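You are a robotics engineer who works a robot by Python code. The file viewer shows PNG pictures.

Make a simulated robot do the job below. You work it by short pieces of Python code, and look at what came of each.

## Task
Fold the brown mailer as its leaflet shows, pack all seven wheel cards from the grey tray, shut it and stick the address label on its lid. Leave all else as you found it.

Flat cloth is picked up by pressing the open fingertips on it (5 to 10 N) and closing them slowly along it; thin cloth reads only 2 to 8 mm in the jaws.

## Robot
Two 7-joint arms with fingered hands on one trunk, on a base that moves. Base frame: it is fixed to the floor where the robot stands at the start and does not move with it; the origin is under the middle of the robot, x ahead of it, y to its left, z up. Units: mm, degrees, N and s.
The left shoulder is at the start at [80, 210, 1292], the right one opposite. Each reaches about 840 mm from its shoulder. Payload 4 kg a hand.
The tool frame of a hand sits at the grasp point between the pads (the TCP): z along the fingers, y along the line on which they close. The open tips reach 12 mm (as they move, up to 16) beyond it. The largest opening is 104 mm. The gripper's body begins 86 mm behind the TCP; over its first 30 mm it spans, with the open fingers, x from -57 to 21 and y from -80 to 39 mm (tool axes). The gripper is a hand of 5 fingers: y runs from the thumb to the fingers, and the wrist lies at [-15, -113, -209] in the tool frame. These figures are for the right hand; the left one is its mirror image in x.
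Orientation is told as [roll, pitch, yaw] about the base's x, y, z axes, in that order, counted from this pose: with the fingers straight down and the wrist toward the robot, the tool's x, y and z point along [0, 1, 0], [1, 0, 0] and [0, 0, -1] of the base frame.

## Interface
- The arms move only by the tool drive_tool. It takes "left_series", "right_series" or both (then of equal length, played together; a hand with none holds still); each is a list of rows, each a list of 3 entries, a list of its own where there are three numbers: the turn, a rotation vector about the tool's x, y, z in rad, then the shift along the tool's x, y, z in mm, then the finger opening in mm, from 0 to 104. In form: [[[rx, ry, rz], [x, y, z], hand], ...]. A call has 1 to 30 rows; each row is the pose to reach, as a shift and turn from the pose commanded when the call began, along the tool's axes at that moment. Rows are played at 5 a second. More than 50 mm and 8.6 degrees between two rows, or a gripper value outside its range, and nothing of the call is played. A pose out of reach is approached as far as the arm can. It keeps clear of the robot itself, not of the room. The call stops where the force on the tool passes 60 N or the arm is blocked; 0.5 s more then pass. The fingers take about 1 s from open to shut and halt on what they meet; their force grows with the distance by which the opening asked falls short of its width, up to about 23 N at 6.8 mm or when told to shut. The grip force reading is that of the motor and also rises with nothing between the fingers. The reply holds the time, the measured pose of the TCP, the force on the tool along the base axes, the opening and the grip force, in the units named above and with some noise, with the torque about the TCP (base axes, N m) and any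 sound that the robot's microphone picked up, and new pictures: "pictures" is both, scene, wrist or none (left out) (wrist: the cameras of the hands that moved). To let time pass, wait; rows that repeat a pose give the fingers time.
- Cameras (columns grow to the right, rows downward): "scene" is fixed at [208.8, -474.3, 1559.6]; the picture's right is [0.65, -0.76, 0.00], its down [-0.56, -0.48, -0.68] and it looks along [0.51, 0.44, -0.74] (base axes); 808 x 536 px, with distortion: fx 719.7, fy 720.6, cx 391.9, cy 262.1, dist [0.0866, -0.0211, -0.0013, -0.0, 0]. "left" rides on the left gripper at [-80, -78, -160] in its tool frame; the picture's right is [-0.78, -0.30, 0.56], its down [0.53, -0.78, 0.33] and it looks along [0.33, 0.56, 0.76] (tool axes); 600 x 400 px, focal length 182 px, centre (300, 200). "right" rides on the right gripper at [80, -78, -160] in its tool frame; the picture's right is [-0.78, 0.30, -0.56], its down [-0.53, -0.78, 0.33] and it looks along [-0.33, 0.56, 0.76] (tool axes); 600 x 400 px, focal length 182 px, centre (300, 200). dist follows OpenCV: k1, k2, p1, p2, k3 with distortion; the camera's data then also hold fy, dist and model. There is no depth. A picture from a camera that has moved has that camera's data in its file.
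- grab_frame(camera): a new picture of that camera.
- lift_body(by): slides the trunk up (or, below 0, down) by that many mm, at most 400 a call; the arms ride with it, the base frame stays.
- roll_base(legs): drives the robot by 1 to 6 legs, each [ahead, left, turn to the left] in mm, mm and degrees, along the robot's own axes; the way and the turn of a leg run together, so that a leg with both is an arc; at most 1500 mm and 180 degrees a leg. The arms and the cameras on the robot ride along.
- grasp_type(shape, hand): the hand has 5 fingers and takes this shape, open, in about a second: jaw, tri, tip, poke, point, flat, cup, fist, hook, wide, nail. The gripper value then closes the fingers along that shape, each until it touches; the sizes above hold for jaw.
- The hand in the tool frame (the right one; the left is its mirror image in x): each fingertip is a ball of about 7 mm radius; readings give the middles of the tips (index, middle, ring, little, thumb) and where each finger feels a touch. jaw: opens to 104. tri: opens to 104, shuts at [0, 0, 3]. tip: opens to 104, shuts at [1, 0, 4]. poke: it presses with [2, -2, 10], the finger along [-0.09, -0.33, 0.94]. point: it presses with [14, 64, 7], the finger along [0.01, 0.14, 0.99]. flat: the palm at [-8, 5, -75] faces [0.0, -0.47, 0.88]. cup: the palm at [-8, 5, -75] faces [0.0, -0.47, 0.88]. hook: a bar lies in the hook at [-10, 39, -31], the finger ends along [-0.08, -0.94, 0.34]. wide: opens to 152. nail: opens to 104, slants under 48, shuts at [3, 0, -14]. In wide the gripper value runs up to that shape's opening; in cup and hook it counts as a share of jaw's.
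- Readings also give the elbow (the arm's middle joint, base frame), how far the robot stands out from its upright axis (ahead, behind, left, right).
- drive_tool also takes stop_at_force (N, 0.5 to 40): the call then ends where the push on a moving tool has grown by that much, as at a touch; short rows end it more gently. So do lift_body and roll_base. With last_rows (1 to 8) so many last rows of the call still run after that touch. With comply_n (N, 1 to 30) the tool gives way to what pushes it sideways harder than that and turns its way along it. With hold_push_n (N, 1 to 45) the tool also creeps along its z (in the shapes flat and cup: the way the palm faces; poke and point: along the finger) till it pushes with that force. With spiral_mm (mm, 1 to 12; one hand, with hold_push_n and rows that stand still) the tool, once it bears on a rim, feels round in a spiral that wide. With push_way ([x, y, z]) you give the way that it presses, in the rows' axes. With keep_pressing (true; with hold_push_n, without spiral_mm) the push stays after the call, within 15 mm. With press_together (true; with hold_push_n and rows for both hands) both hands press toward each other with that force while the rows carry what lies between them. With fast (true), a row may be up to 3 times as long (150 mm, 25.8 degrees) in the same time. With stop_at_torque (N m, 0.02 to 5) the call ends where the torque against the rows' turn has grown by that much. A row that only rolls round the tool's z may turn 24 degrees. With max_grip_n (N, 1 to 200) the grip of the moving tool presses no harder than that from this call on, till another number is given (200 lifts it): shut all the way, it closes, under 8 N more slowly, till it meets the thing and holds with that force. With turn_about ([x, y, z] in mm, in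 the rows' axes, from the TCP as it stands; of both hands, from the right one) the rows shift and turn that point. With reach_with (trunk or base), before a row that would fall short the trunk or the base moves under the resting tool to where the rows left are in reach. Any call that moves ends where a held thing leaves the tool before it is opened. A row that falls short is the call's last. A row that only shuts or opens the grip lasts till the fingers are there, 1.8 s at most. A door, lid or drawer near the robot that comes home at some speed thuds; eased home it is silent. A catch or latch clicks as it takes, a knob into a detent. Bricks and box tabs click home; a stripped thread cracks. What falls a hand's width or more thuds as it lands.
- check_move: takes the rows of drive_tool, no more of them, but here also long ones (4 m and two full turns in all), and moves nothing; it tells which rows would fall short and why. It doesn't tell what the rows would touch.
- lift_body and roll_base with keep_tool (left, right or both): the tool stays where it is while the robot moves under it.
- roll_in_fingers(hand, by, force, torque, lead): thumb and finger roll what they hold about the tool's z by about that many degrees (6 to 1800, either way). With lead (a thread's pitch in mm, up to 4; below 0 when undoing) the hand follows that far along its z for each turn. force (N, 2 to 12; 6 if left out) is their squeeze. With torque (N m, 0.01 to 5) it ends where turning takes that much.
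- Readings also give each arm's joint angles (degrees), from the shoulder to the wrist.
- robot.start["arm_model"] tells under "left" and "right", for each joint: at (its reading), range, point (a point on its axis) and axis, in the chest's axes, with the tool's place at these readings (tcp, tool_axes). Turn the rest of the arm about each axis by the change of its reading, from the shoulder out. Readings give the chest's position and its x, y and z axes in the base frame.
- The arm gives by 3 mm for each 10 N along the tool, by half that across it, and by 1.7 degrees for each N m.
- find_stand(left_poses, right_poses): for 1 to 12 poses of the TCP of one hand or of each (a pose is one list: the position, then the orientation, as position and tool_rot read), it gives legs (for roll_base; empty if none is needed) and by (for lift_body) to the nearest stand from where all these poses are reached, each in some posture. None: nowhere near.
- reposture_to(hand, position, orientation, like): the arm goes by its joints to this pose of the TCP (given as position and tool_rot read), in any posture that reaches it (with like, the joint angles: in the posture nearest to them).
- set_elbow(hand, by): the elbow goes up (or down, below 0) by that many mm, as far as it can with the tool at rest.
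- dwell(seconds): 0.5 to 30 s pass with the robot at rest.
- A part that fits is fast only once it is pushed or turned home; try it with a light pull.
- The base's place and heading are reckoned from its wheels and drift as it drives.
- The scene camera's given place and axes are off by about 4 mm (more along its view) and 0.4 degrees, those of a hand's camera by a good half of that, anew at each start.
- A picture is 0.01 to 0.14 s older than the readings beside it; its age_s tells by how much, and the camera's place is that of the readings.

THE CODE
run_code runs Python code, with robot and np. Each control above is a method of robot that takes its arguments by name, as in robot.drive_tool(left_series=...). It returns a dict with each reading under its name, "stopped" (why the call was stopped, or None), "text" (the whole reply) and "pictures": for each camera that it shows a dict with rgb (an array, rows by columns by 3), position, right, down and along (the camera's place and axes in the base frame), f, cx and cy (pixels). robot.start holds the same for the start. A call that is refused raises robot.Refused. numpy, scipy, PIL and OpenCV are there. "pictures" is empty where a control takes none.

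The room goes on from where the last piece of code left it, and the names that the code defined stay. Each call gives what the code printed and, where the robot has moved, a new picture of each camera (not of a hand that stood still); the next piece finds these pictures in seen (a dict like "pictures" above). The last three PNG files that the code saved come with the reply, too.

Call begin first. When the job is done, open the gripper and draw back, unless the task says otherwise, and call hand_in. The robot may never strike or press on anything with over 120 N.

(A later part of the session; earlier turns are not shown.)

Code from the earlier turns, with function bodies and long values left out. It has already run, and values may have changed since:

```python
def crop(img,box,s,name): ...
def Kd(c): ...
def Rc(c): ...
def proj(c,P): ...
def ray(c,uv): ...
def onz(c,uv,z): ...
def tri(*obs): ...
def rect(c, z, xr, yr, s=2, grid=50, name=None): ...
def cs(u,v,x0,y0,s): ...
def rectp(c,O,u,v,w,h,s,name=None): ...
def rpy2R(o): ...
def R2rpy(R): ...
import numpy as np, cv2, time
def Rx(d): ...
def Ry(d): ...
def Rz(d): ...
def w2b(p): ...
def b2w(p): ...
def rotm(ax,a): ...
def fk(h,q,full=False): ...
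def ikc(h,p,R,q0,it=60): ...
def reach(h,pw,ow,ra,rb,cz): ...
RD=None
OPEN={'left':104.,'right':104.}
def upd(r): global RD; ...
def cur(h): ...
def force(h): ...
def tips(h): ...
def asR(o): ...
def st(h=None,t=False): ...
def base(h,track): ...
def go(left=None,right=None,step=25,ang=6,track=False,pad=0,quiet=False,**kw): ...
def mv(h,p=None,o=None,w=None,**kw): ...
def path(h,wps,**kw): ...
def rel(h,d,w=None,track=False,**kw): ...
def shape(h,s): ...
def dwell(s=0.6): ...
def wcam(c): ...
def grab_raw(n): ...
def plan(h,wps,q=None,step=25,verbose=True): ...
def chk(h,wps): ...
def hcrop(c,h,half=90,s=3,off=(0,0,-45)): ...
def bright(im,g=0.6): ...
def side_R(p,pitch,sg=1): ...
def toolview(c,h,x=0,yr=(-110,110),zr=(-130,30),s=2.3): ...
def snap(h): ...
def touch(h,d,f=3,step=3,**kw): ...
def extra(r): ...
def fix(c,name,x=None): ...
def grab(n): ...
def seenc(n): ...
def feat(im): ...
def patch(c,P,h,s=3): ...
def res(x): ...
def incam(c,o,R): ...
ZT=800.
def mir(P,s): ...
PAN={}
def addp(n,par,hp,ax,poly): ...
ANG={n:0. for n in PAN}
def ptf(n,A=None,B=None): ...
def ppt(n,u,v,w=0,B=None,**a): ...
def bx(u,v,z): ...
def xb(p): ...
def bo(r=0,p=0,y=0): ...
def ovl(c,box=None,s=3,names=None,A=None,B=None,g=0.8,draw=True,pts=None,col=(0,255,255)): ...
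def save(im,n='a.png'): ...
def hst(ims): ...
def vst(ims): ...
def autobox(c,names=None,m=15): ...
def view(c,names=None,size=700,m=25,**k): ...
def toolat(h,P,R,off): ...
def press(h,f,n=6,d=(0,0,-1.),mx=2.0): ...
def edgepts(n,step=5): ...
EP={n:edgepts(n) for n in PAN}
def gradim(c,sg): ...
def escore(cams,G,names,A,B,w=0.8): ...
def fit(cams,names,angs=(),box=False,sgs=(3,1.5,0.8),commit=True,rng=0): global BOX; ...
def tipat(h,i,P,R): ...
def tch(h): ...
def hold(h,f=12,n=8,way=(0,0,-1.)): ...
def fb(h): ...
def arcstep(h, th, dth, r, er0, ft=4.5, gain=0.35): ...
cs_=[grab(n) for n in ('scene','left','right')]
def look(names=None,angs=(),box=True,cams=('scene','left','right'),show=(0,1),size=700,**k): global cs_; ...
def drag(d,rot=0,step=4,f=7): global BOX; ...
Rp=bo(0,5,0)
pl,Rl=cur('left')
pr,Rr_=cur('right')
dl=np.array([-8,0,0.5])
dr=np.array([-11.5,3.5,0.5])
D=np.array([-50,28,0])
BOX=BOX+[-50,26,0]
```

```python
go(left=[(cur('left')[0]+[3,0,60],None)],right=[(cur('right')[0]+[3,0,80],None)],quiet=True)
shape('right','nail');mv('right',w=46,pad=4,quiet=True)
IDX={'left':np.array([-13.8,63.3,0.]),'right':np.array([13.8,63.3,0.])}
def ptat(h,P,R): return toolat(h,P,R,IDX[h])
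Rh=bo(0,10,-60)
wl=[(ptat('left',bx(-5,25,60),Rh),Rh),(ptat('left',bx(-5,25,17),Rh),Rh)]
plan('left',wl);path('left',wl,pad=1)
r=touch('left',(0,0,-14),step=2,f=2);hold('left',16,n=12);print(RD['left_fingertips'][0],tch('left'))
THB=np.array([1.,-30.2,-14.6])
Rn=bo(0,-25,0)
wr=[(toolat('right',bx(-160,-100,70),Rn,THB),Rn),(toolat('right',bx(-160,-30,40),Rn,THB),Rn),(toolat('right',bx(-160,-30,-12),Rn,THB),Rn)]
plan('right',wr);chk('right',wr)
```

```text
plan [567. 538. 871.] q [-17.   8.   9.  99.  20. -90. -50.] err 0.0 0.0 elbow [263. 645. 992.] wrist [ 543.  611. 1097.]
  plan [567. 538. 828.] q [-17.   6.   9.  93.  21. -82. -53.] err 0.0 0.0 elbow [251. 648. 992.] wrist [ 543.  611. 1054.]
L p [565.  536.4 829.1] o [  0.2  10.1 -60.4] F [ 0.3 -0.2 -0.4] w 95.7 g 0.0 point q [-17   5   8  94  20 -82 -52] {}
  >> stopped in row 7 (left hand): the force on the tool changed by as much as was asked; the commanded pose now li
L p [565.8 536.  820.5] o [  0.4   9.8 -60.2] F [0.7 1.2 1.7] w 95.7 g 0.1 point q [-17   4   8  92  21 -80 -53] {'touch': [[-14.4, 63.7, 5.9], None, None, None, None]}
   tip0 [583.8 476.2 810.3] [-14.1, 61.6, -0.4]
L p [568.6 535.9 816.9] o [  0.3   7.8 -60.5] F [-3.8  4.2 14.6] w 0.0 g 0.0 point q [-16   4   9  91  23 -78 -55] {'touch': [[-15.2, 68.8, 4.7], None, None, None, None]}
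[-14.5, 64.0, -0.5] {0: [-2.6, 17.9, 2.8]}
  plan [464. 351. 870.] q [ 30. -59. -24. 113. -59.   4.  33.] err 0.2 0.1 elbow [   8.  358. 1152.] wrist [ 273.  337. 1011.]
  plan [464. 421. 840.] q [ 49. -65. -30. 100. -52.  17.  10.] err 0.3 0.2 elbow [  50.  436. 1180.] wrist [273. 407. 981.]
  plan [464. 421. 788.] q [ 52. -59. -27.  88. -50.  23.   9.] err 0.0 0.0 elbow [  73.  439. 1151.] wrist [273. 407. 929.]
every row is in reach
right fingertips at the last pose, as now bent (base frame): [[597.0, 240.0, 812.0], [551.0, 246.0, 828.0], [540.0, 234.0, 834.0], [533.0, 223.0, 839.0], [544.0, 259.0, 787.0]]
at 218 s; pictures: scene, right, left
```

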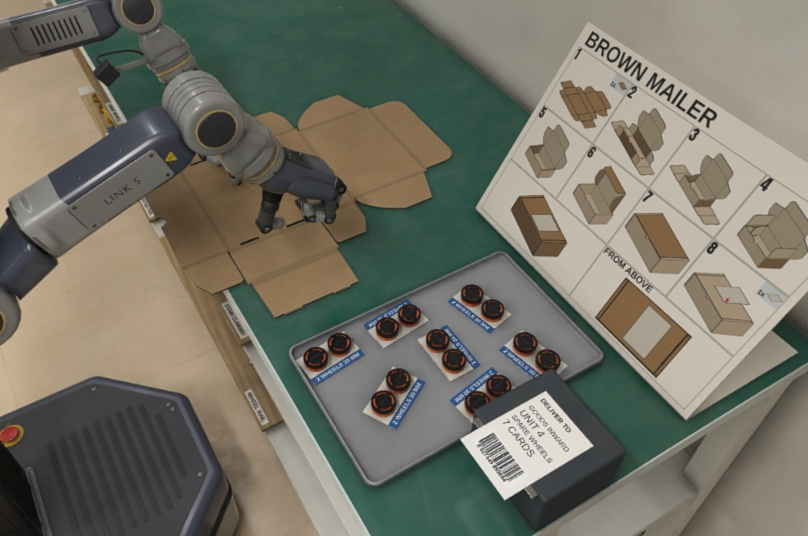

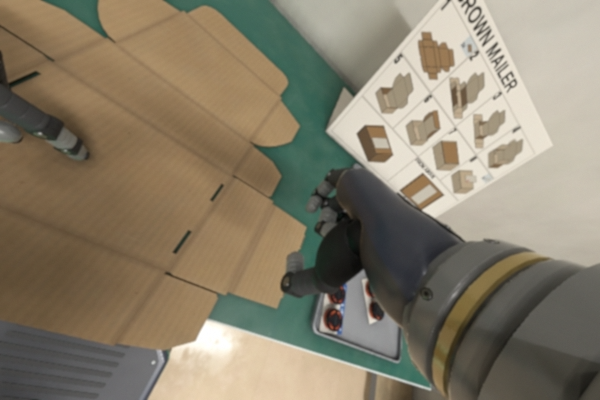

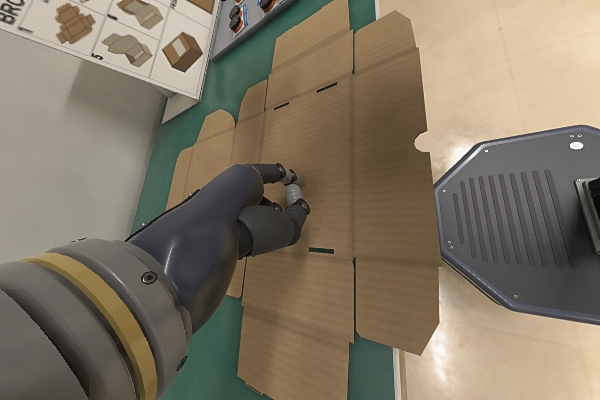

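```python
rel('left',(0,0,70),quiet=True)
mv('right',(580,300,920),Rn,quiet=True)
look(show=None)
r=upd(robot.roll_base(legs=[[-90,0,0]]));extra(r);st();print(b2w(RD['chest position']),RD['robot x, y, heading']);CMD={}
src=r'''
SHIFT=np.zeros(3)  # scene camera registration after base moves: about (600,450)
def grab(n):
    c=fix(grab_raw(n),n)
    if n=='scene':
        o=np.array([600,450,0.]);R=Rz(SHIFT[2])
        c['position']=o+R@(c['position']-o)+[SHIFT[0],SHIFT[1],0]
        for k in ('right','down','along'): c[k]=R@c[k]
    return c
def register(names=None):
    global SHIFT
    names=list(names or PAN);cs=[grab(n) for n in ('scene','left','right')]
    fit(cs[:1],names,box=True);Bs=BOX.copy();fit(cs[1:2],names,box=True);fit(cs[2:],names,box=True);fit(cs[1:],names,box=True)
    d=BOX-Bs;print('wrist - scene',d.round(2));return d
'''
open('lib6.py','w').write(src);exec(src)
go(left=(bx(0,130,130),bo(0,0,-20)),right=(bx(0,-150,130),bo(0,0,20)),pad=2)
d=register()
```

```text
fit {} BOX [592.7 450.7  -0.6] score 0.66
L p [478.  533.1 877.8] o [  0.4   9.9 -60.5] F [ 0.1  0.1 -0.4] w 96.0 g 0.1 point q [-16   8   8 100  20 -90 -49] {}
R p [492.6 298.7 920.7] o [ -0.  -25.1  -0.3] F [0.4 0.7 0.1] w 46.0 g 0.0 nail q [  7 -28 -16 118 -22 -30  17] {}
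[  77.6  442.5 1291.5] [217.0, 394.9, -18.2]
L p [593.3 581.4 931.5] o [  0.1   0.  -20.4] F [0.6 0.7 0.8] w 96.0 g 0.0 point q [-14  18  12  97   8 -79 -19] {}
R p [590.1 301.6 931.9] o [ 0.   0.1 19.3] F [-0.4 -0.   0.6] w 46.0 g 0.0 nail q [  2  16  -5  99  11 -79 -14] {}
fit {} BOX [592.4 452.9  -0.5] score 0.71
fit {} BOX [593.4 451.8  -0.6] score 0.85
fit {} BOX [592.  451.5  -0.7] score 0.77
fit {} BOX [593.3 451.7  -0.6] score 0.8
wrist - scene [ 0.9 -1.3 -0.1]
at 226 s; pictures: scene, right, left
```

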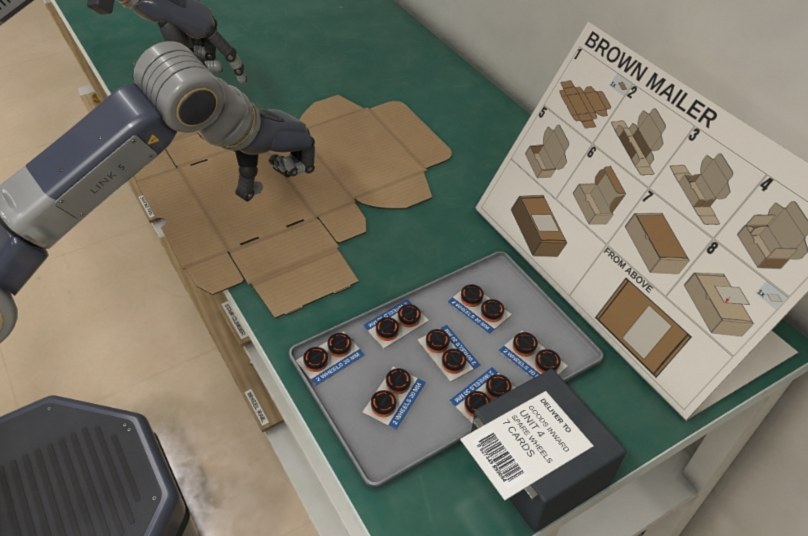

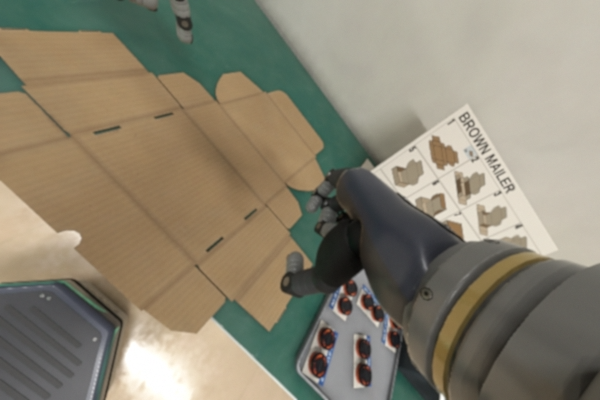

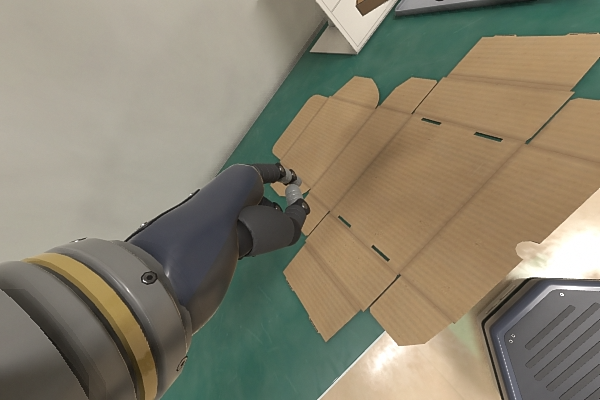

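```python
SHIFT=SHIFT+[0.6,-1.1,-0.1]
def holdat(h,u,v,R,f=16,via=60):
    path(h,[(ptat(h,bx(u,v,via),R),R),(ptat(h,bx(u,v,17),R),R)],pad=1,quiet=True)
    rel(h,(0,0,-14),step=2,stop_at_force=2,quiet=True);hold(h,f,n=12);print(tch(h))
Rh=bo(0,14,-60);Rn=bo(0,-25,0)
mv('right',toolat('right',bx(-160,-100,70),Rn,THB),Rn,quiet=True)
holdat('left',-5,25,Rh)
wr=[(toolat('right',bx(-160,-30,40),Rn,THB),Rn),(toolat('right',bx(-160,-30,0),Rn,THB),Rn)]
path('right',wr)
path('right',[(toolat('right',bx(-160,-30,-11),Rn,THB),Rn),(toolat('right',bx(-126,-30,-11),Rn,THB),Rn)],step=5,stop_at_force=4)
print([xb(t) for t in tips('right')],tch('right'))
```

```text
>> stopped in row 6 (left hand): the force on the tool changed by as much as was asked; the commanded pose now li
L p [573.5 536.2 821.7] o [  0.2  11.8 -60.8] F [-3.8  4.2 14.5] w 96.0 g 0.0 point q [-12  24   5  70  18 -79 -56] {'touch': [[-11.8, 68.2, 5.0], None, None, None, None]}
{0: [1.8, 21.4, 2.8]}
R p [469.9 419.4 799.2] o [  0.1 -25.   -0.5] F [-0.7  0.2 -0.2] w 46.0 g 0.0 nail q [ 22 -25 -46  86 -87 -28  81] {}
R p [497.5 421.2 786.1] o [  0.  -25.   -0.4] F [ 0.3  0.3 -0.2] w 46.0 g 0.1 nail q [ 27 -19 -53  81 -83 -29  80] {}
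[array([-74.5, -29.8,  11.2]), array([-118.8,  -40.9,   27. ]), array([-125.8,  -55.4,   34.1]), array([-128.3,  -67.7,   38.9]), array([-130.4,  -31.1,  -14.1])] {}
at 239 s; pictures: scene, right, left
```

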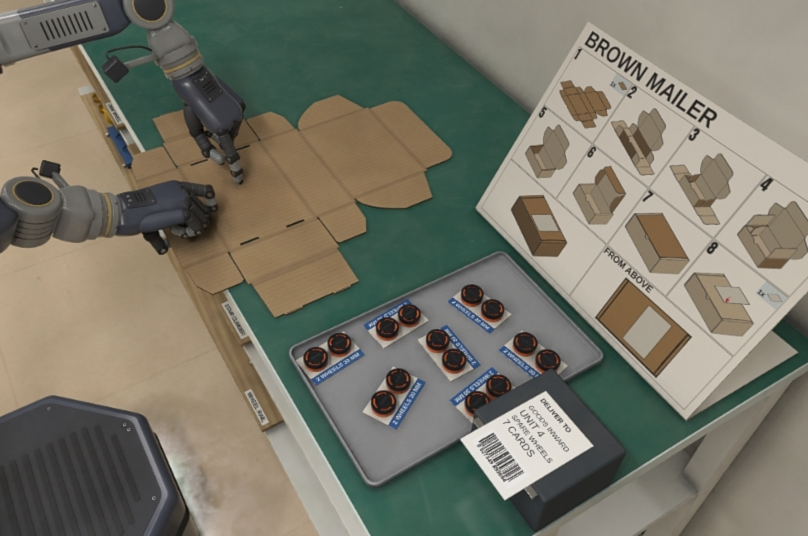

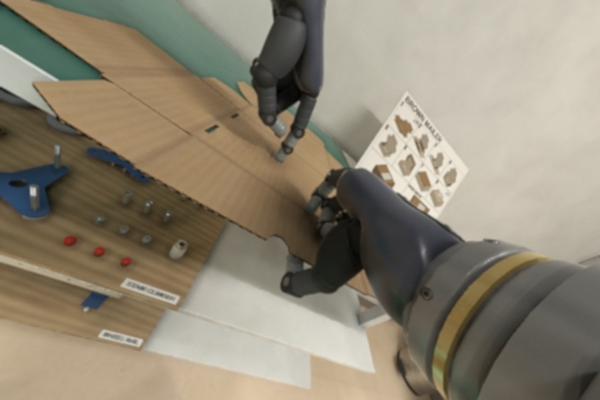

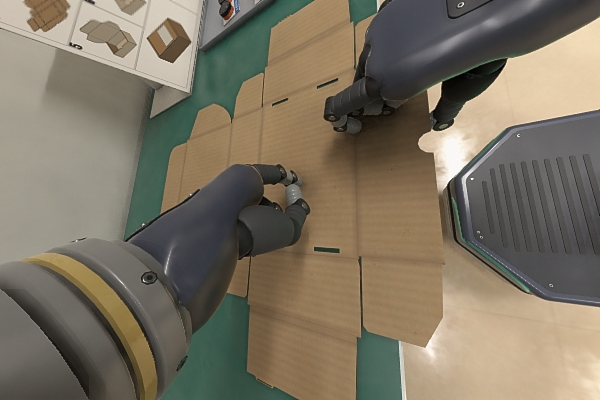

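```python
_go=go
def go(left=None,right=None,pad=2,**kw): return _go(left=left,right=right,pad=pad,**kw)
def onwall(n,th,r,v,off):
    # point at radius r from the hinge of F/B wall, off = distance from mid-plane (negative = outer side)
    sg=-1 if n=='F' else 1
    return ppt(n,sg*(69.5+r),v,off,**{n:th})
def FR(th): return bo(0,-25+25*min(th,100)/90,0)
mv('right',toolat('right',onwall('F',-2,57,-30,-9.7),FR(0),THB),FR(0),step=5)
for th in (5,10,15,20,30,40,50,60,70,80,90):
    r=mv('right',toolat('right',onwall('F',th,57,-30,-9.7),FR(th),THB),FR(th),step=4,track=True,pad=4,quiet=True)
    F=fb('right');t=np.radians(th)
    print(th,'Fn %.1f Fr %.1f'%(F@[np.sin(t),0,np.cos(t)],F@[-np.cos(t),0,np.sin(t)]),tch('right'),fb('left'))
    if np.linalg.norm(F)>12 or r['stopped']: break
ANG['F']=th
look(angs=['F'],rng=15,show=(0,1))
```

```text
R p [501.3 421.8 790.8] o [ -0.1 -24.9  -0.9] F [-0.5  0.2  0.5] w 46.0 g 0.1 nail q [ 28 -18 -54  82 -82 -30  79] {}
5 Fn -1.3 Fr 0.3 {4: [-126.0, -29.0, 2.3]} [-3.9  3.4 16.5]
10 Fn -1.5 Fr -1.3 {4: [-126.0, -27.9, 9.3]} [-3.2  3.2 15.4]
15 Fn -1.6 Fr -0.9 {4: [-125.2, -29.7, 12.9]} [-3.8  1.3 16. ]
20 Fn -4.8 Fr -1.2 {4: [-123.4, -28.3, 16.6]} [-4.   4.  17.4]
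30 Fn -5.7 Fr -2.2 {4: [-120.3, -30.0, 27.8]} [-3.4  2.6 15.2]
40 Fn -4.3 Fr -2.9 {4: [-115.5, -29.2, 34.7]} [-2.7  2.3 16.1]
50 Fn -4.4 Fr -2.2 {4: [-109.7, -30.1, 43.0]} [-2.   2.5 17.8]
60 Fn -3.6 Fr -0.8 {4: [-101.4, -30.1, 48.1]} [-0.1  0.2 15.8]
70 Fn -3.3 Fr -2.3 {4: [-91.9, -27.3, 53.4]} [ 0.6  0.4 16. ]
80 Fn -3.7 Fr -2.2 {4: [-82.4, -29.2, 57.7]} [ 1.  -0.8 15.1]
90 Fn -2.8 Fr -2.1 {4: [-70.8, -28.4, 59.1]} [-0.2 -0.5 14.7]
fit {'F': 77.1} BOX [595.5 449.9  -0.1] score 0.6
at 257 s; pictures: scene, right, a.png
```

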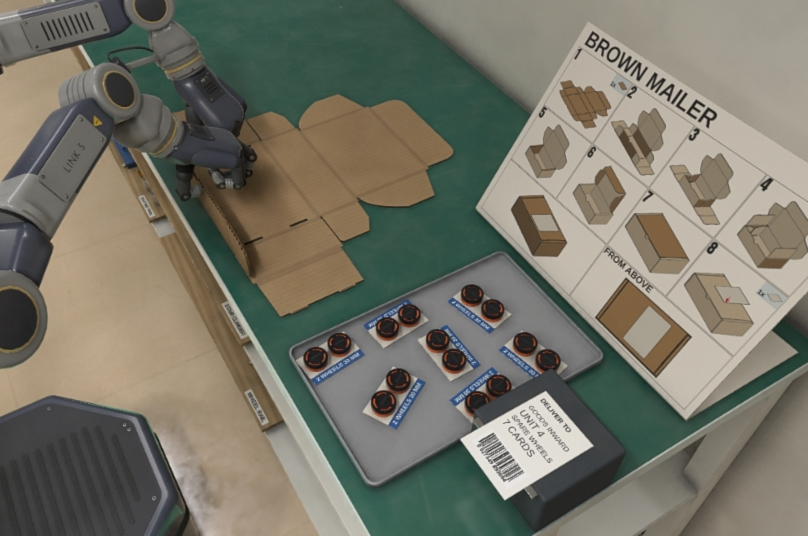

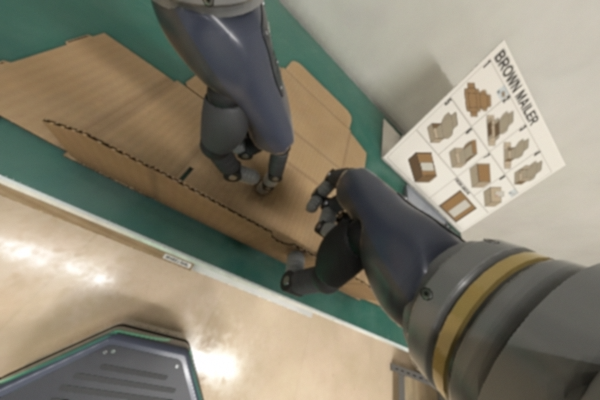

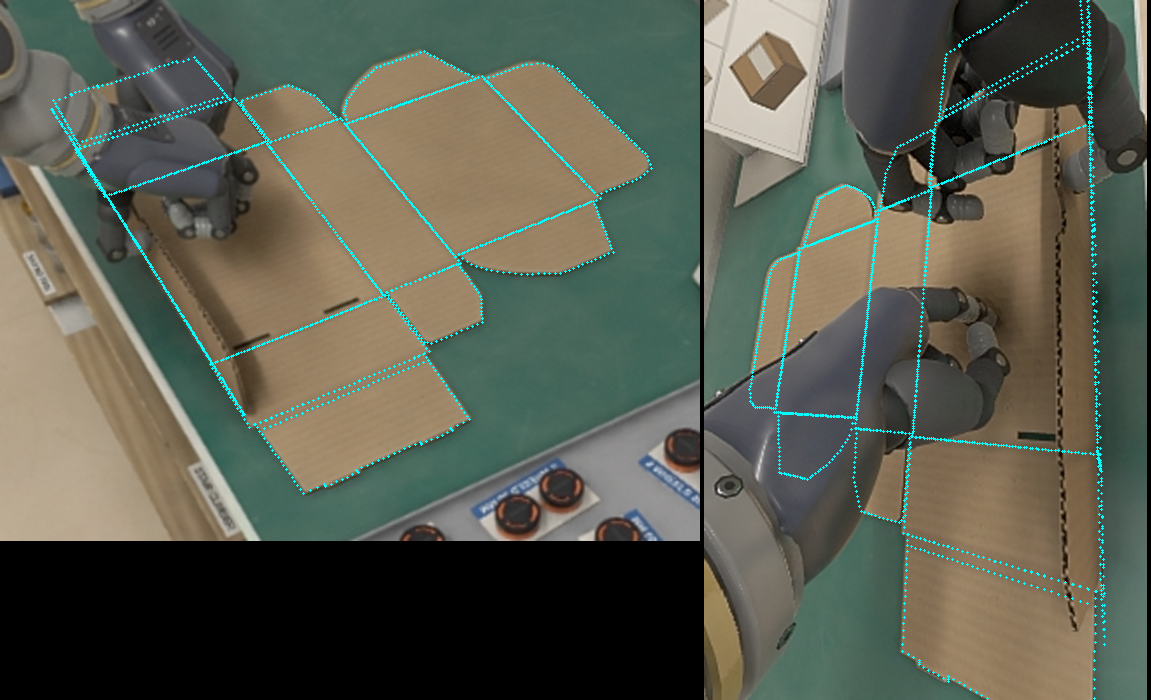

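```python
ANG['F']=88;fit(cs_[1:],['F','Fl','Fr'],angs=['F'],sgs=(1.5,.8))
for th in (85,80,75,70,65,60,55,50,45):
    r=mv('right',toolat('right',onwall('F',th,57,-30,-9.7),FR(th),THB),FR(th),step=4,track=True,pad=4,quiet=True)
    F=fb('right');t=np.radians(th)
    print(th,'Fn %.1f Fr %.1f'%(F@[np.sin(t),0,np.cos(t)],F@[-np.cos(t),0,np.sin(t)]),tch('right'))
    if not tch('right'): break
ANG['F']=th+3
cs_=[grab(n) for n in ('scene','left','right')];fit(cs_[1:],['F','Fl','Fr'],angs=['F'],sgs=(1.5,.8),rng=6)
dwell(5)
cs_=[grab(n) for n in ('scene','left','right')];fit(cs_[1:],['F','Fl','Fr'],angs=['F'],sgs=(1.5,.8),rng=6)
save(hst([view(cs_[1],['F','Fl','Fr','base']),view(cs_[2],['F','Fl','Fr','base'])]))
```

```text
fit {'F': 88.5} BOX [595.5 449.9  -0.1] score 0.55
85 Fn -3.0 Fr -0.8 {4: [-76.3, -27.9, 59.9]}
80 Fn -2.6 Fr 0.3 {4: [-80.2, -28.1, 57.5]}
75 Fn -1.4 Fr 0.2 {4: [-86.2, -30.1, 56.5]}
70 Fn -2.1 Fr 0.0 {4: [-90.1, -28.3, 55.6]}
65 Fn -0.1 Fr 0.3 {4: [-95.2, -29.0, 53.4]}
60 Fn 0.0 Fr 0.3 {}
fit {'F': 61.0} BOX [595.5 449.9  -0.1] score 0.64
fit {'F': 60.7} BOX [595.5 449.9  -0.1] score 0.64
at 271 s; pictures: scene, right, a.png
```

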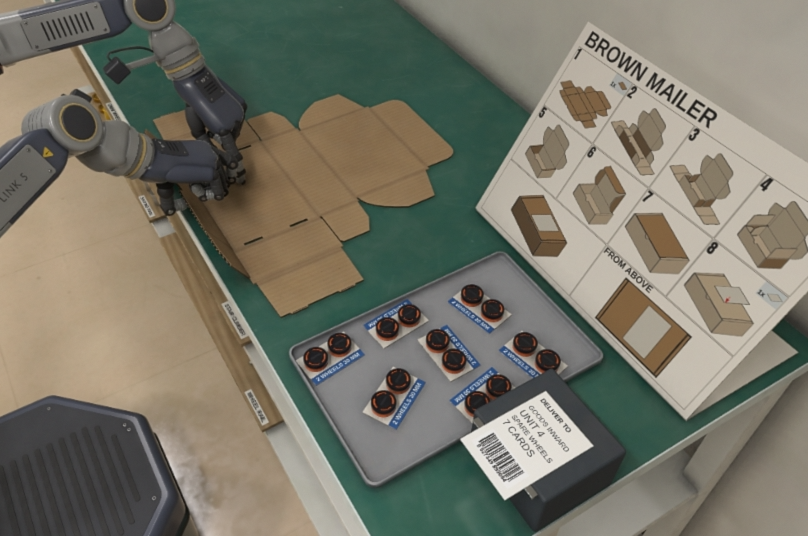

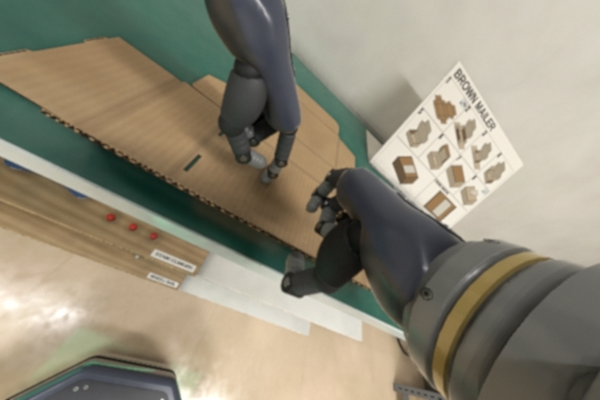

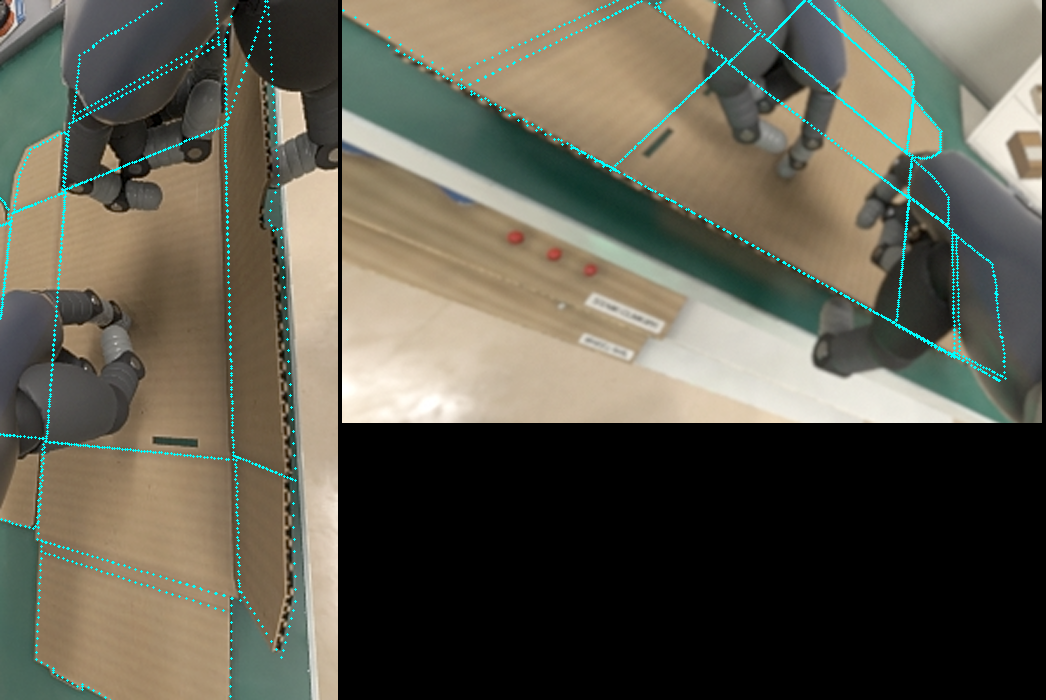

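```python
_esc=escore
def escore(cams,G,names,A,B): return 0.5*(_esc(cams,G,names,A,B,1.5)+_esc(cams,G,names,A,B,-1.3))
rel('left',(0,0,15),quiet=True)
holdat('left',15,28,bo(0,14,-72),f=16,via=25)
def arcF(ths,v=-30,r_=57,log=True):
    for th in ths:
        r=mv('right',toolat('right',onwall('F',th,r_,v,-9.7),FR(th),THB),FR(th),step=4,track=True,pad=3,quiet=True)
        F=fb('right');t=np.radians(th)
        if log: print(th,'Fn %.1f Fr %.1f'%(F@[np.sin(t),0,np.cos(t)],F@[-np.cos(t),0,np.sin(t)]),tch('right'),tch('left').keys())
        if np.linalg.norm(F)>12 or r['stopped']: break
arcF([70,80,90,100,107,114])
ANG['F']=113;c1=grab('left');fit([c1],['F','Fl','Fr'],angs=['F'],sgs=(1.5,.8),rng=4);i1=view(c1,['F','Fl','Fr','base'])
arcF([104,94,90,86,80])
ANG['F']=88;c2=grab('left');fit([c2],['F','Fl','Fr'],angs=['F'],sgs=(1.5,.8),rng=4)
save(hst([i1,view(c2,['F','Fl','Fr','base'])]))
```

```text
>> stopped in row 7 (left hand): the force on the tool changed by as much as was asked; the commanded pose now li
L p [606.6 539.7 822.9] o [ -0.4  12.2 -72.6] F [-3.7  4.  16.2] w 96.1 g 0.1 point q [ -8  34   4  56  21 -81 -70] {'touch': [[-10.7, 67.1, 5.6], None, None, None, None]}
{0: [20.0, 25.1, 3.3]}
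70 Fn 0.2 Fr -0.6 {4: [-90.4, -27.9, 56.2]} dict_keys([0])
80 Fn -1.8 Fr 0.0 {4: [-81.3, -28.5, 58.5]} dict_keys([0])
90 Fn -2.5 Fr -0.7 {4: [-71.8, -28.0, 61.8]} dict_keys([0])
100 Fn -2.3 Fr -2.7 {4: [-65.3, -28.3, 60.5]} dict_keys([0])
107 Fn -3.3 Fr -1.2 {4: [-55.5, -28.8, 58.7]} dict_keys([0])
114 Fn -3.8 Fr -0.8 {4: [-49.9, -32.0, 51.0]} dict_keys([0])
fit {'F': 113.5} BOX [595.5 449.9  -0.1] score 0.47
104 Fn -1.8 Fr -0.0 {4: [-56.7, -29.4, 59.5]} dict_keys([0])
94 Fn -0.8 Fr 0.6 {4: [-67.0, -29.1, 62.5]} dict_keys([0])
90 Fn 0.0 Fr -0.6 {4: [-72.4, -28.6, 62.0]} dict_keys([0])
86 Fn -0.9 Fr -0.0 {4: [-74.7, -27.7, 60.6]} dict_keys([0])
80 Fn -0.7 Fr -0.4 {} dict_keys([0])
fit {'F': 92.1} BOX [595.5 449.9  -0.1] score 0.43
at 291 s; pictures: scene, right, left, a.png
```

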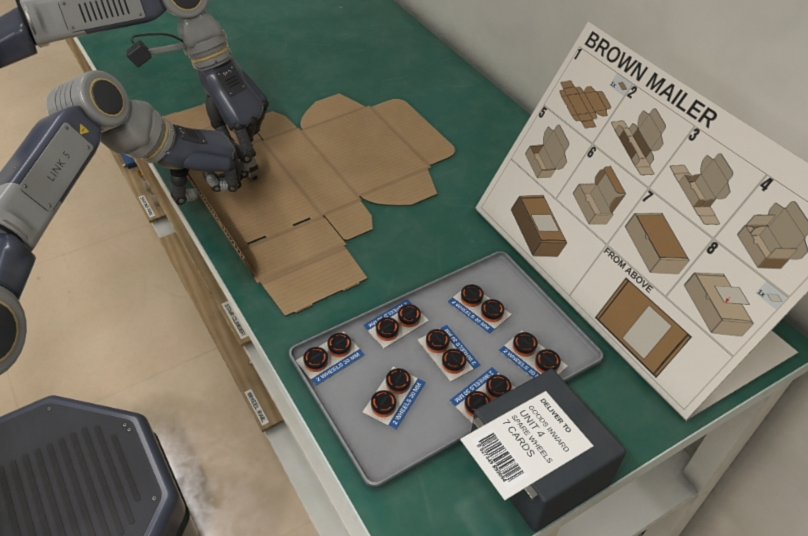

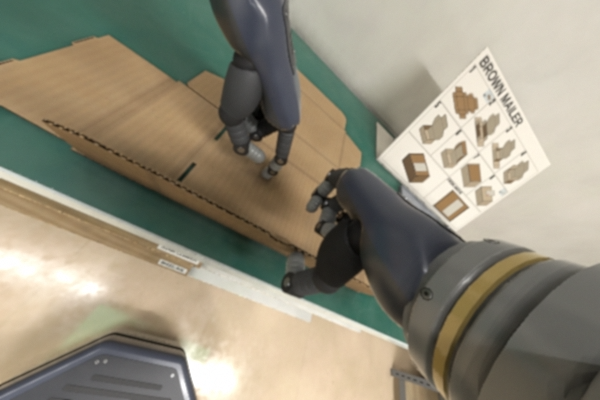

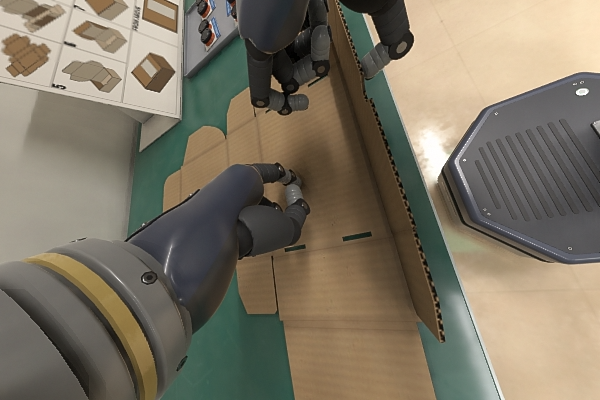

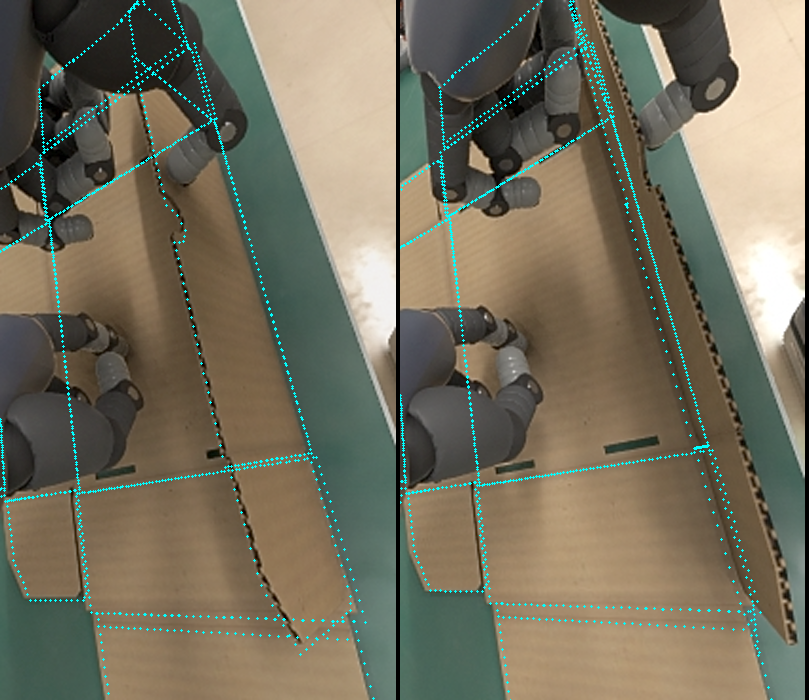

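```python
src=r'''
def edgenorm(n):
    P,T=EP[n];N=np.cross(T,[0,0,1.]);c=PAN[n]['poly'].mean(0)
    pl=PAN[n]['poly'];area=np.sum(pl[:,0]*np.roll(pl[:,1],-1)-pl[:,1]*np.roll(pl[:,0],-1))
    return N*np.sign(area)
EN={n:edgenorm(n) for n in PAN}
EPF={n:edgepts(n,1.5) for n in PAN}
def _en(n):
    pl=PAN[n]['poly'];area=np.sum(pl[:,0]*np.roll(pl[:,1],-1)-pl[:,1]*np.roll(pl[:,0],-1))
    return np.cross(EPF[n][1],[0,0,1.])*np.sign(area)
ENF={n:_en(n) for n in PAN}
def dscore(c,I,names,A,B):
    s=0;cnt=0
    for n in names:
        if len(EPF[n][0])==0: continue
        R,t=ptf(n,A,B);P=EPF[n][0]@R.T+t;N=ENF[n]@R.T;T=EPF[n][1]@R.T
        d=np.array(c['position'])-P;D=np.linalg.norm(d,axis=1);d/=D[:,None]
        vis=(N*d).sum(1)>0.25;cnt+=len(P)
        if not vis.any(): continue
        P=P[vis];T=T[vis]
        uv=proj(c,P);e=proj(c,P+T)-uv;e/=np.linalg.norm(e,axis=1)[:,None]+1e-9;nn=e[:,::-1]*[1,-1]
        wpx=np.abs(((proj(c,P+R[:,2]*1.6)-uv)*nn).sum(1))[:,None]+1.3
        g=lambda x:cv2.remap(I,x[None,:,0].astype(np.float32),x[None,:,1].astype(np.float32),cv2.INTER_LINEAR,borderMode=cv2.BORDER_CONSTANT,borderValue=4.)[0]
        s+=np.sum(np.clip(np.minimum(g(uv+nn*wpx),g(uv-nn*wpx))-g(uv),-.3,.5))
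    return s/max(cnt,1)
def scan(cams,names,a,lo,hi,commit=True):
    cams=cams if isinstance(cams,list) else [cams];ts=np.arange(lo,hi,0.4);tot=0;o=[]
    for c in cams:
        I=cv2.GaussianBlur(np.log(c['rgb'].astype(np.float32).mean(2)+15),(0,0),0.6)
        s=np.array([dscore(c,I,names,{**ANG,a:t},BOX) for t in ts]);tot=tot+s;o.append((round(float(ts[s.argmax()]),1),round(float(s.max()),3)))
    if commit: ANG[a]=float(ts[tot.argmax()])
    print('scan',a,round(float(ts[tot.argmax()]),1),o)
'''
open('lib7.py','w').write(src);exec(src)
FLAT=['base','Sl','Il','Sr','Ir','Bl','Br','lid','T','Dl','Dr']
look(FLAT,show=None)
scan(cs_[1:],['F','Fl','Fr'],'F',70,100)
arcF([90,100,110,116,121])
cs_=[grab(n) for n in ('scene','left','right')];scan(cs_[1:],['F','Fl','Fr'],'F',105,135)
arcF([110,98,90,80,74])
look(FLAT,show=None);scan(cs_[1:],['F','Fl','Fr'],'F',70,100)
save(hst([view(cs_[1],['F','Fl','Fr','base']),view(cs_[2],['F','Fl','Fr','base'])]))
```

```text
fit {} BOX [600.1 448.2   0.7] score 0.61
scan F 76.8 [(77.6, 0.13), (76.4, 0.066)]
90 Fn -2.1 Fr -0.9 {4: [-73.2, -26.6, 61.3]} dict_keys([0])
100 Fn -2.4 Fr -0.9 {4: [-62.3, -28.7, 60.5]} dict_keys([0])
110 Fn -2.4 Fr -2.3 {4: [-53.5, -32.5, 52.9]} dict_keys([0])
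116 Fn -3.5 Fr -1.8 {4: [-49.1, -31.9, 50.3]} dict_keys([0])
121 Fn -3.0 Fr -1.4 {4: [-45.7, -31.6, 49.9]} dict_keys([0])
scan F 121.0 [(121.0, 0.152), (119.0, 0.035)]
110 Fn -2.4 Fr -0.4 {4: [-54.2, -31.2, 54.5]} dict_keys([0])
98 Fn -1.2 Fr 0.9 {4: [-64.9, -29.7, 60.2]} dict_keys([0])
90 Fn -0.9 Fr 0.0 {4: [-69.9, -28.3, 59.8]} dict_keys([0])
80 Fn 0.5 Fr 0.6 {} dict_keys([0])
74 Fn -0.2 Fr -0.5 {} dict_keys([0])
fit {} BOX [600.1 447.3   0.7] score 0.63
scan F 86.8 [(86.8, 0.064), (86.8, 0.042)]
at 304 s; pictures: scene, a.png
```

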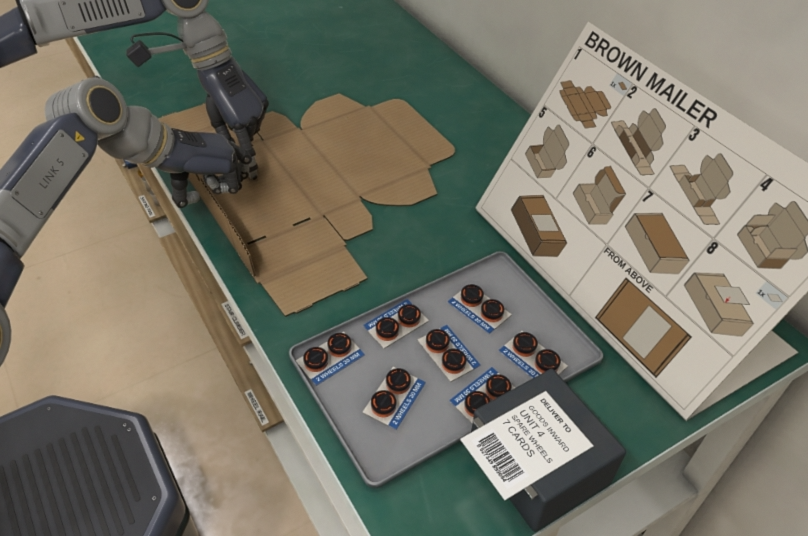

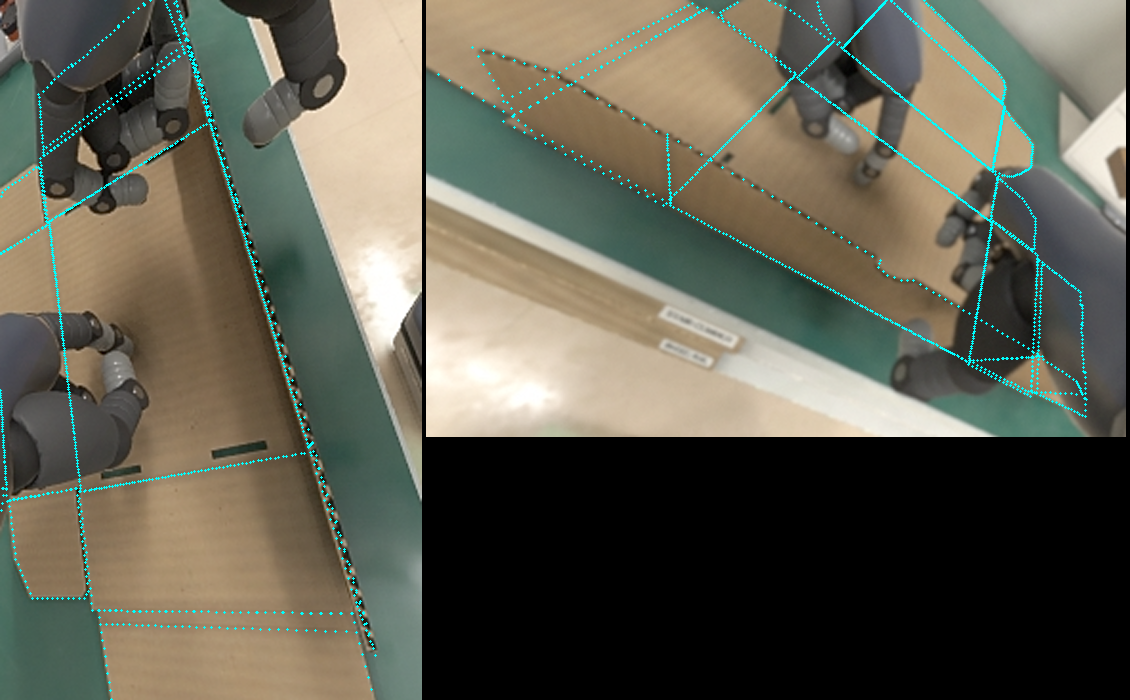

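```python
arcF([90,105,116,123.5,110,95,80],log=False)
look(FLAT,show=None);scan(cs_[1:],['F','Fl','Fr'],'F',70,100)
go(left=(cur('left')[0]+[0,0,100],None),right=(cur('right')[0]+[-10,0,80],None))
go(left=(bx(0,150,150),bo(0,0,-20)),right=(bx(0,-170,150),bo(0,0,20)))
look(FLAT,show=None);scan(cs_,['F','Fl','Fr'],'F',70,100)
```

```text
fit {} BOX [600.  447.4   0.7] score 0.62
scan F 91.2 [(91.6, 0.121), (90.0, 0.044)]
L p [605.5 538.3 914.8] o [ -0.2  14.1 -72.3] F [-0.2 -0.5 -1. ] w 96.0 g 0.0 point q [ -9  38   2  69  19 -96 -62] {}
R p [534.1 416.5 923.5] o [-0.  -2.4  0.3] F [-0.3 -0.1 -1.4] w 45.7 g 0.0 nail q [ 22  21 -68 103 -10 -84  48] {}
L p [599.4 596.6 947.8] o [ -0.   -0.2 -19.1] F [ 0.3  1.  -0.3] w 96.0 g 0.0 point q [-11  20  12  98   8 -82 -19] {}
R p [602.9 278.6 953. ] o [ 0.4 -0.4 20.7] F [-0.1 -1.1  0.2] w 45.7 g 0.1 nail q [ 47  33 -61  98  30 -74   2] {}
fit {} BOX [599.3 448.9   0.7] score 0.78
scan F 95.2 [(95.2, 0.021), (91.2, 0.052), (80.4, 0.01)]
at 319 s; pictures: scene, right, left
```

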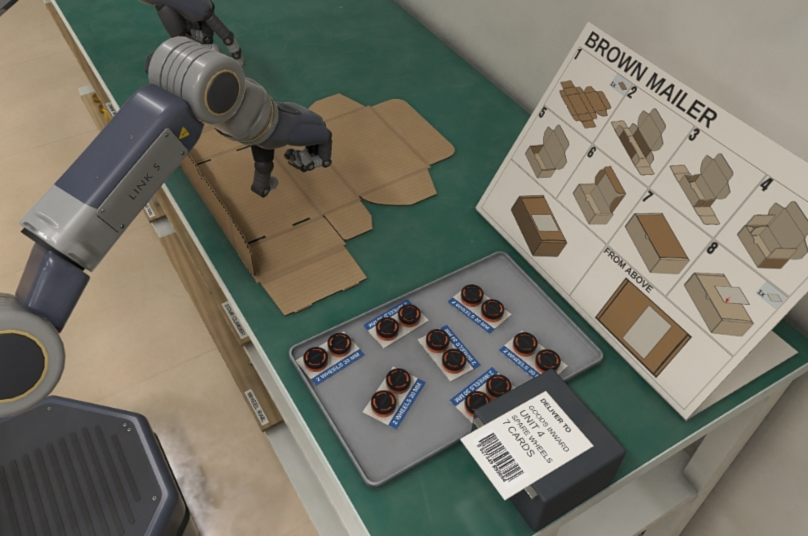

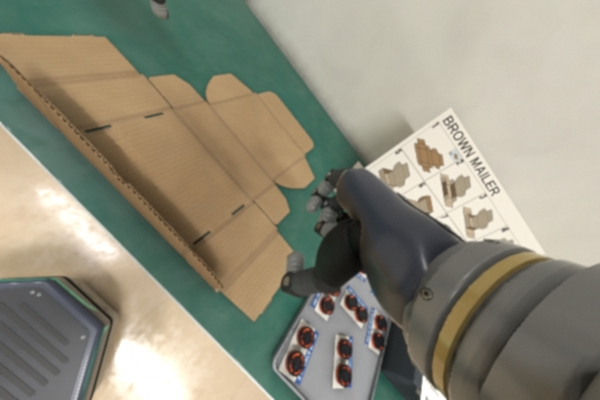

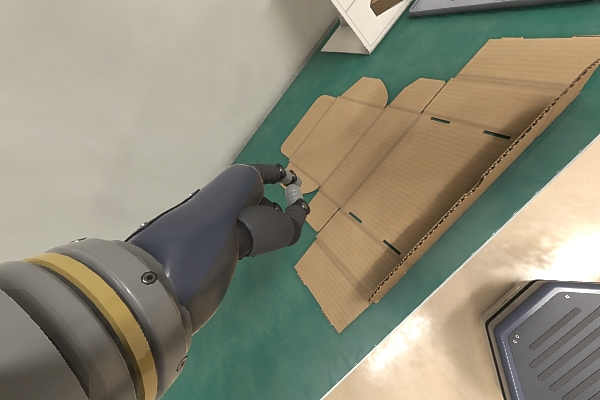

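```python
ANG['F']=91
src=r'''
def caps(pts,rs,step=6):
    o=[]
    for i in range(len(pts)-1):
        a,b=np.array(pts[i],float),np.array(pts[i+1],float);n=max(1,int(np.linalg.norm(b-a)/step))
        for f in np.arange(n)/n: o.append(np.r_[a+(b-a)*f,rs[i]+(rs[i+1]-rs[i])*f])
    o.append(np.r_[pts[-1],rs[-1]]);return np.array(o,float)
def lerp(a,b,f): return np.array(a,float)*(1-f)+np.array(b,float)*f
MCP=[(12,33,-81),(-8,35,-80),(-28,30,-82),(-47,21,-85)];CMC=(5,-27,-86)
HOOK=None
def handmodel(shape,w=104):
    curl=[None,[(-9,-4,-47),(-9,5,-31),(-9,35,-31)],[(-25,-7,-55),(-26,-1,-37),(-27,26,-35)],[(-37,-8,-62),(-39,-3,-46),(-43,16,-45)]]
    f=np.clip(w/104,0,1)
    if shape=='point':
        F=[[(14,63.3,0),(14,62.5,-16),(13,55.5,-40)],[(-10,-7,-57),(-10,-2,-40),(-9,25,-32)],[(-25,-9,-62),(-26,-5,-44),(-27,18,-37)],[(-37,-10,-66),(-39,-7,-50),(-43,13,-47)]];T=[(17.5,31,-27),(19,11,-26),(16,-18,-50)]
    elif shape=='poke':
        F=[[(2,0,4),(4,8,-13),(7,18,-36)]]+curl[1:];T=[(7,-2,-41),(6,-18,-28),(4,-44,-53)]
    elif shape=='nail':
        g=np.clip(w/46,0,1);F=[[lerp((4,4,-14),(1,30,-13.5),g),lerp((5,20,-17),(3,47,-21.6),g),lerp((8,38,-36),(7,57.6,-45),g)]]+curl[1:]
        T=[lerp((1,-6,-15),(1,-30,-14.5),g),lerp((1,-25,-21),(1,-49,-19.5),g),lerp((2,-39,-53),(2,-43,-54),g)]
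    elif shape in('tip','jaw','tri'):
        def fing(x,xm,dz=0,dy=0): return [lerp((x,7,4+dz),(x,59+dy,3+dz),f),lerp((x*.7+xm*.3,19,-11+dz),(x*.7+xm*.3,65+dy,-15+dz),f),lerp((x*.4+xm*.6,33+dy,-35+dz*.7),(x*.4+xm*.6,64+dy*3,-42+dz*.7),f)]
        if shape=='tip': F=[fing(0,12)]+curl[1:]
        elif shape=='tri': F=[fing(7,12),fing(-9,-8)]+curl[2:]
        else: F=[fing(6,12),fing(-11,-8),fing(-28,-28,-3),fing(-43,-47,-19,-3)]
        T=[lerp((0,-8,3),(0,-59,2),f),lerp((1,-12,-18),(0,-53,-20),f),lerp((2,-26,-50),(2,-45,-53),f)]
    elif shape=='flat':
        tp=[(12,95,-23),(-11,106,-20),(-34,97,-24.5),(-55,75.5,-36)]
        F=[[t,lerp(t,m,.2),lerp(t,m,.5)] for t,m in zip(tp,MCP)];T=[(41,57,-47),(38,36,-52),(28,5,-66)]
    elif shape=='hook':
        F=HOOK;T=[(48.5,49,-42),(42,30,-50),(30,2,-66)]
    elif shape=='fist':
        F=[[(9,-4,-47),(9,5,-31),(10,33,-31)]]+curl[1:];T=[(5,14,-20),(16,-4,-24),(14,-28,-50)]
    P={}
    for i,n in enumerate(('index','middle','ring','little')): P[n]=caps(list(F[i])+[MCP[i]],[7,7.5,8,9])
    P['thumb']=caps(list(T)+[CMC],[8,8.5,11,17])
    P['palm']=np.vstack([caps([(x,y,z),(x*.6-6,-35,-120)],[13,19],10) for x,y,z in [(8,26,-86),(-10,28,-85),(-28,24,-87),(-44,16,-90)]])
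    P['wrist']=caps([(-15,-45,-125),(-15,-75,-160),(-15,-113,-209)],[30,42,50],15)
    P['cam']=caps([(30,-85,-172),(80,-78,-162)],[8,18],12)
    return P
def hand_w(h,p,R,shape=None,w=None):
    M=handmodel(shape or RD[h+'_shape'],OPEN[h] if w is None else w);o={}
    for k,S in M.items():
        X=S[:,:3]*([-1,1,1] if h=='left' else 1);o[k]=np.c_[np.array(p)+X@asR(R).T,S[:,3]]
    return o
def pdist(X,n,A=None,B=None):
    R,t=ptf(n,A,B);Lc=(X-t)@R;P=PAN[n]['poly'][:,:2];Q=np.roll(P,-1,0);x=Lc[:,None,:2]
    e=Q-P;f=np.clip(((x-P)*e).sum(2)/(e*e).sum(1),0,1);d=np.linalg.norm(x-P-f[...,None]*e,axis=2).min(1)
    cr=((P[:,1]>x[...,1])!=(Q[:,1]>x[...,1]))&(x[...,0]<e[:,0]*(x[...,1]-P[:,1])/(e[:,1]+1e-12)+P[:,0])
    d=np.where(cr.sum(1)%2==1,0,d);return np.hypot(d,Lc[:,2])-1.6
def clear(h,p,R,shape=None,w=None,A=None,lim=8,other=None,names=None):
    H=hand_w(h,p,R,shape,w);A={**ANG,**(A or {})};o={}
    for k,S in H.items():
        for n in (names or PAN):
            d=(pdist(S[:,:3],n,A)-S[:,3]).min()
            if d<lim: o[k+'-'+n]=int(round(d))
        d=(np.hypot(np.maximum(S[:,2]-ZT,0),np.maximum(488-S[:,0],0))-S[:,3]).min()
        if d<lim: o[k+'-table']=int(round(d))
    if other is not None:
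        h2='left' if h=='right' else 'right'
        H2=hand_w(h2,*(cur(h2) if other is True else other))
        for k,S in H.items():
            for k2,S2 in H2.items():
                d=(np.linalg.norm(S[:,None,:3]-S2[None,:,:3],axis=2)-S[:,None,3]-S2[None,:,3]).min()
                if d<lim+5: o[k+'/'+k2]=int(round(d))
    return o
def drawhand(im,c,h,s=1,o=(0,0)):
    for k,S in hand_w(h,*cur(h)).items():
        uv=(proj(c,S[:,:3])-o+.5)*s;D=(S[:,:3]-c['position'])@c['along']
        for (u,v),r,d in zip(uv,S[:,3],D):
            if d>20: cv2.circle(im,(int(u),int(v)),int(r*c['f']/d*s),(255,255,0),1)
    return im
'''
open('lib8.py','w').write(src);exec(src)
shape('left','hook');mv('left',w=104,pad=5);print(RD['left_fingertips'])
shape('right','point')
go(left=((600,520,980),bo(0,0,0)),right=((620,200,1000),bo(0,0,60)))
c=grab('right');s=grab('scene')
save(hst([ovl(c,(100,0,400,250),3,draw=False),drawhand(ovl(s,(200,20,450,270),3,draw=False),s,'right',3,(200,20))]))
```

```text
L p [599.4 596.6 947.8] o [ -0.   -0.2 -19.1] F [-0.6 -0.6  0.4] w 40.2 g 0.1 hook q [-11  20  12  98   8 -82 -19] {}
[[-7.8, 32.6, -17.1], [9.6, 37.5, -10.2], [27.7, 30.6, -16.3], [45.9, 21.1, -29.9], [-49.1, 48.2, -42.6]]
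L p [599.1 518.8 980.8] o [0.1 0.2 0.6] F [-0.3  0.1 -0.4] w 40.2 g 0.1 hook q [-25  25   6  98 -14 -87  16] {}
R p [619.  198.6 998.5] o [ 0.1  0.1 60.9] F [-0.1 -0.3 -1. ] w 96.0 g 0.1 point q [ 49  53 -54  76  72 -85 -51] {}
at 326 s; pictures: scene, right, left, a.png
```

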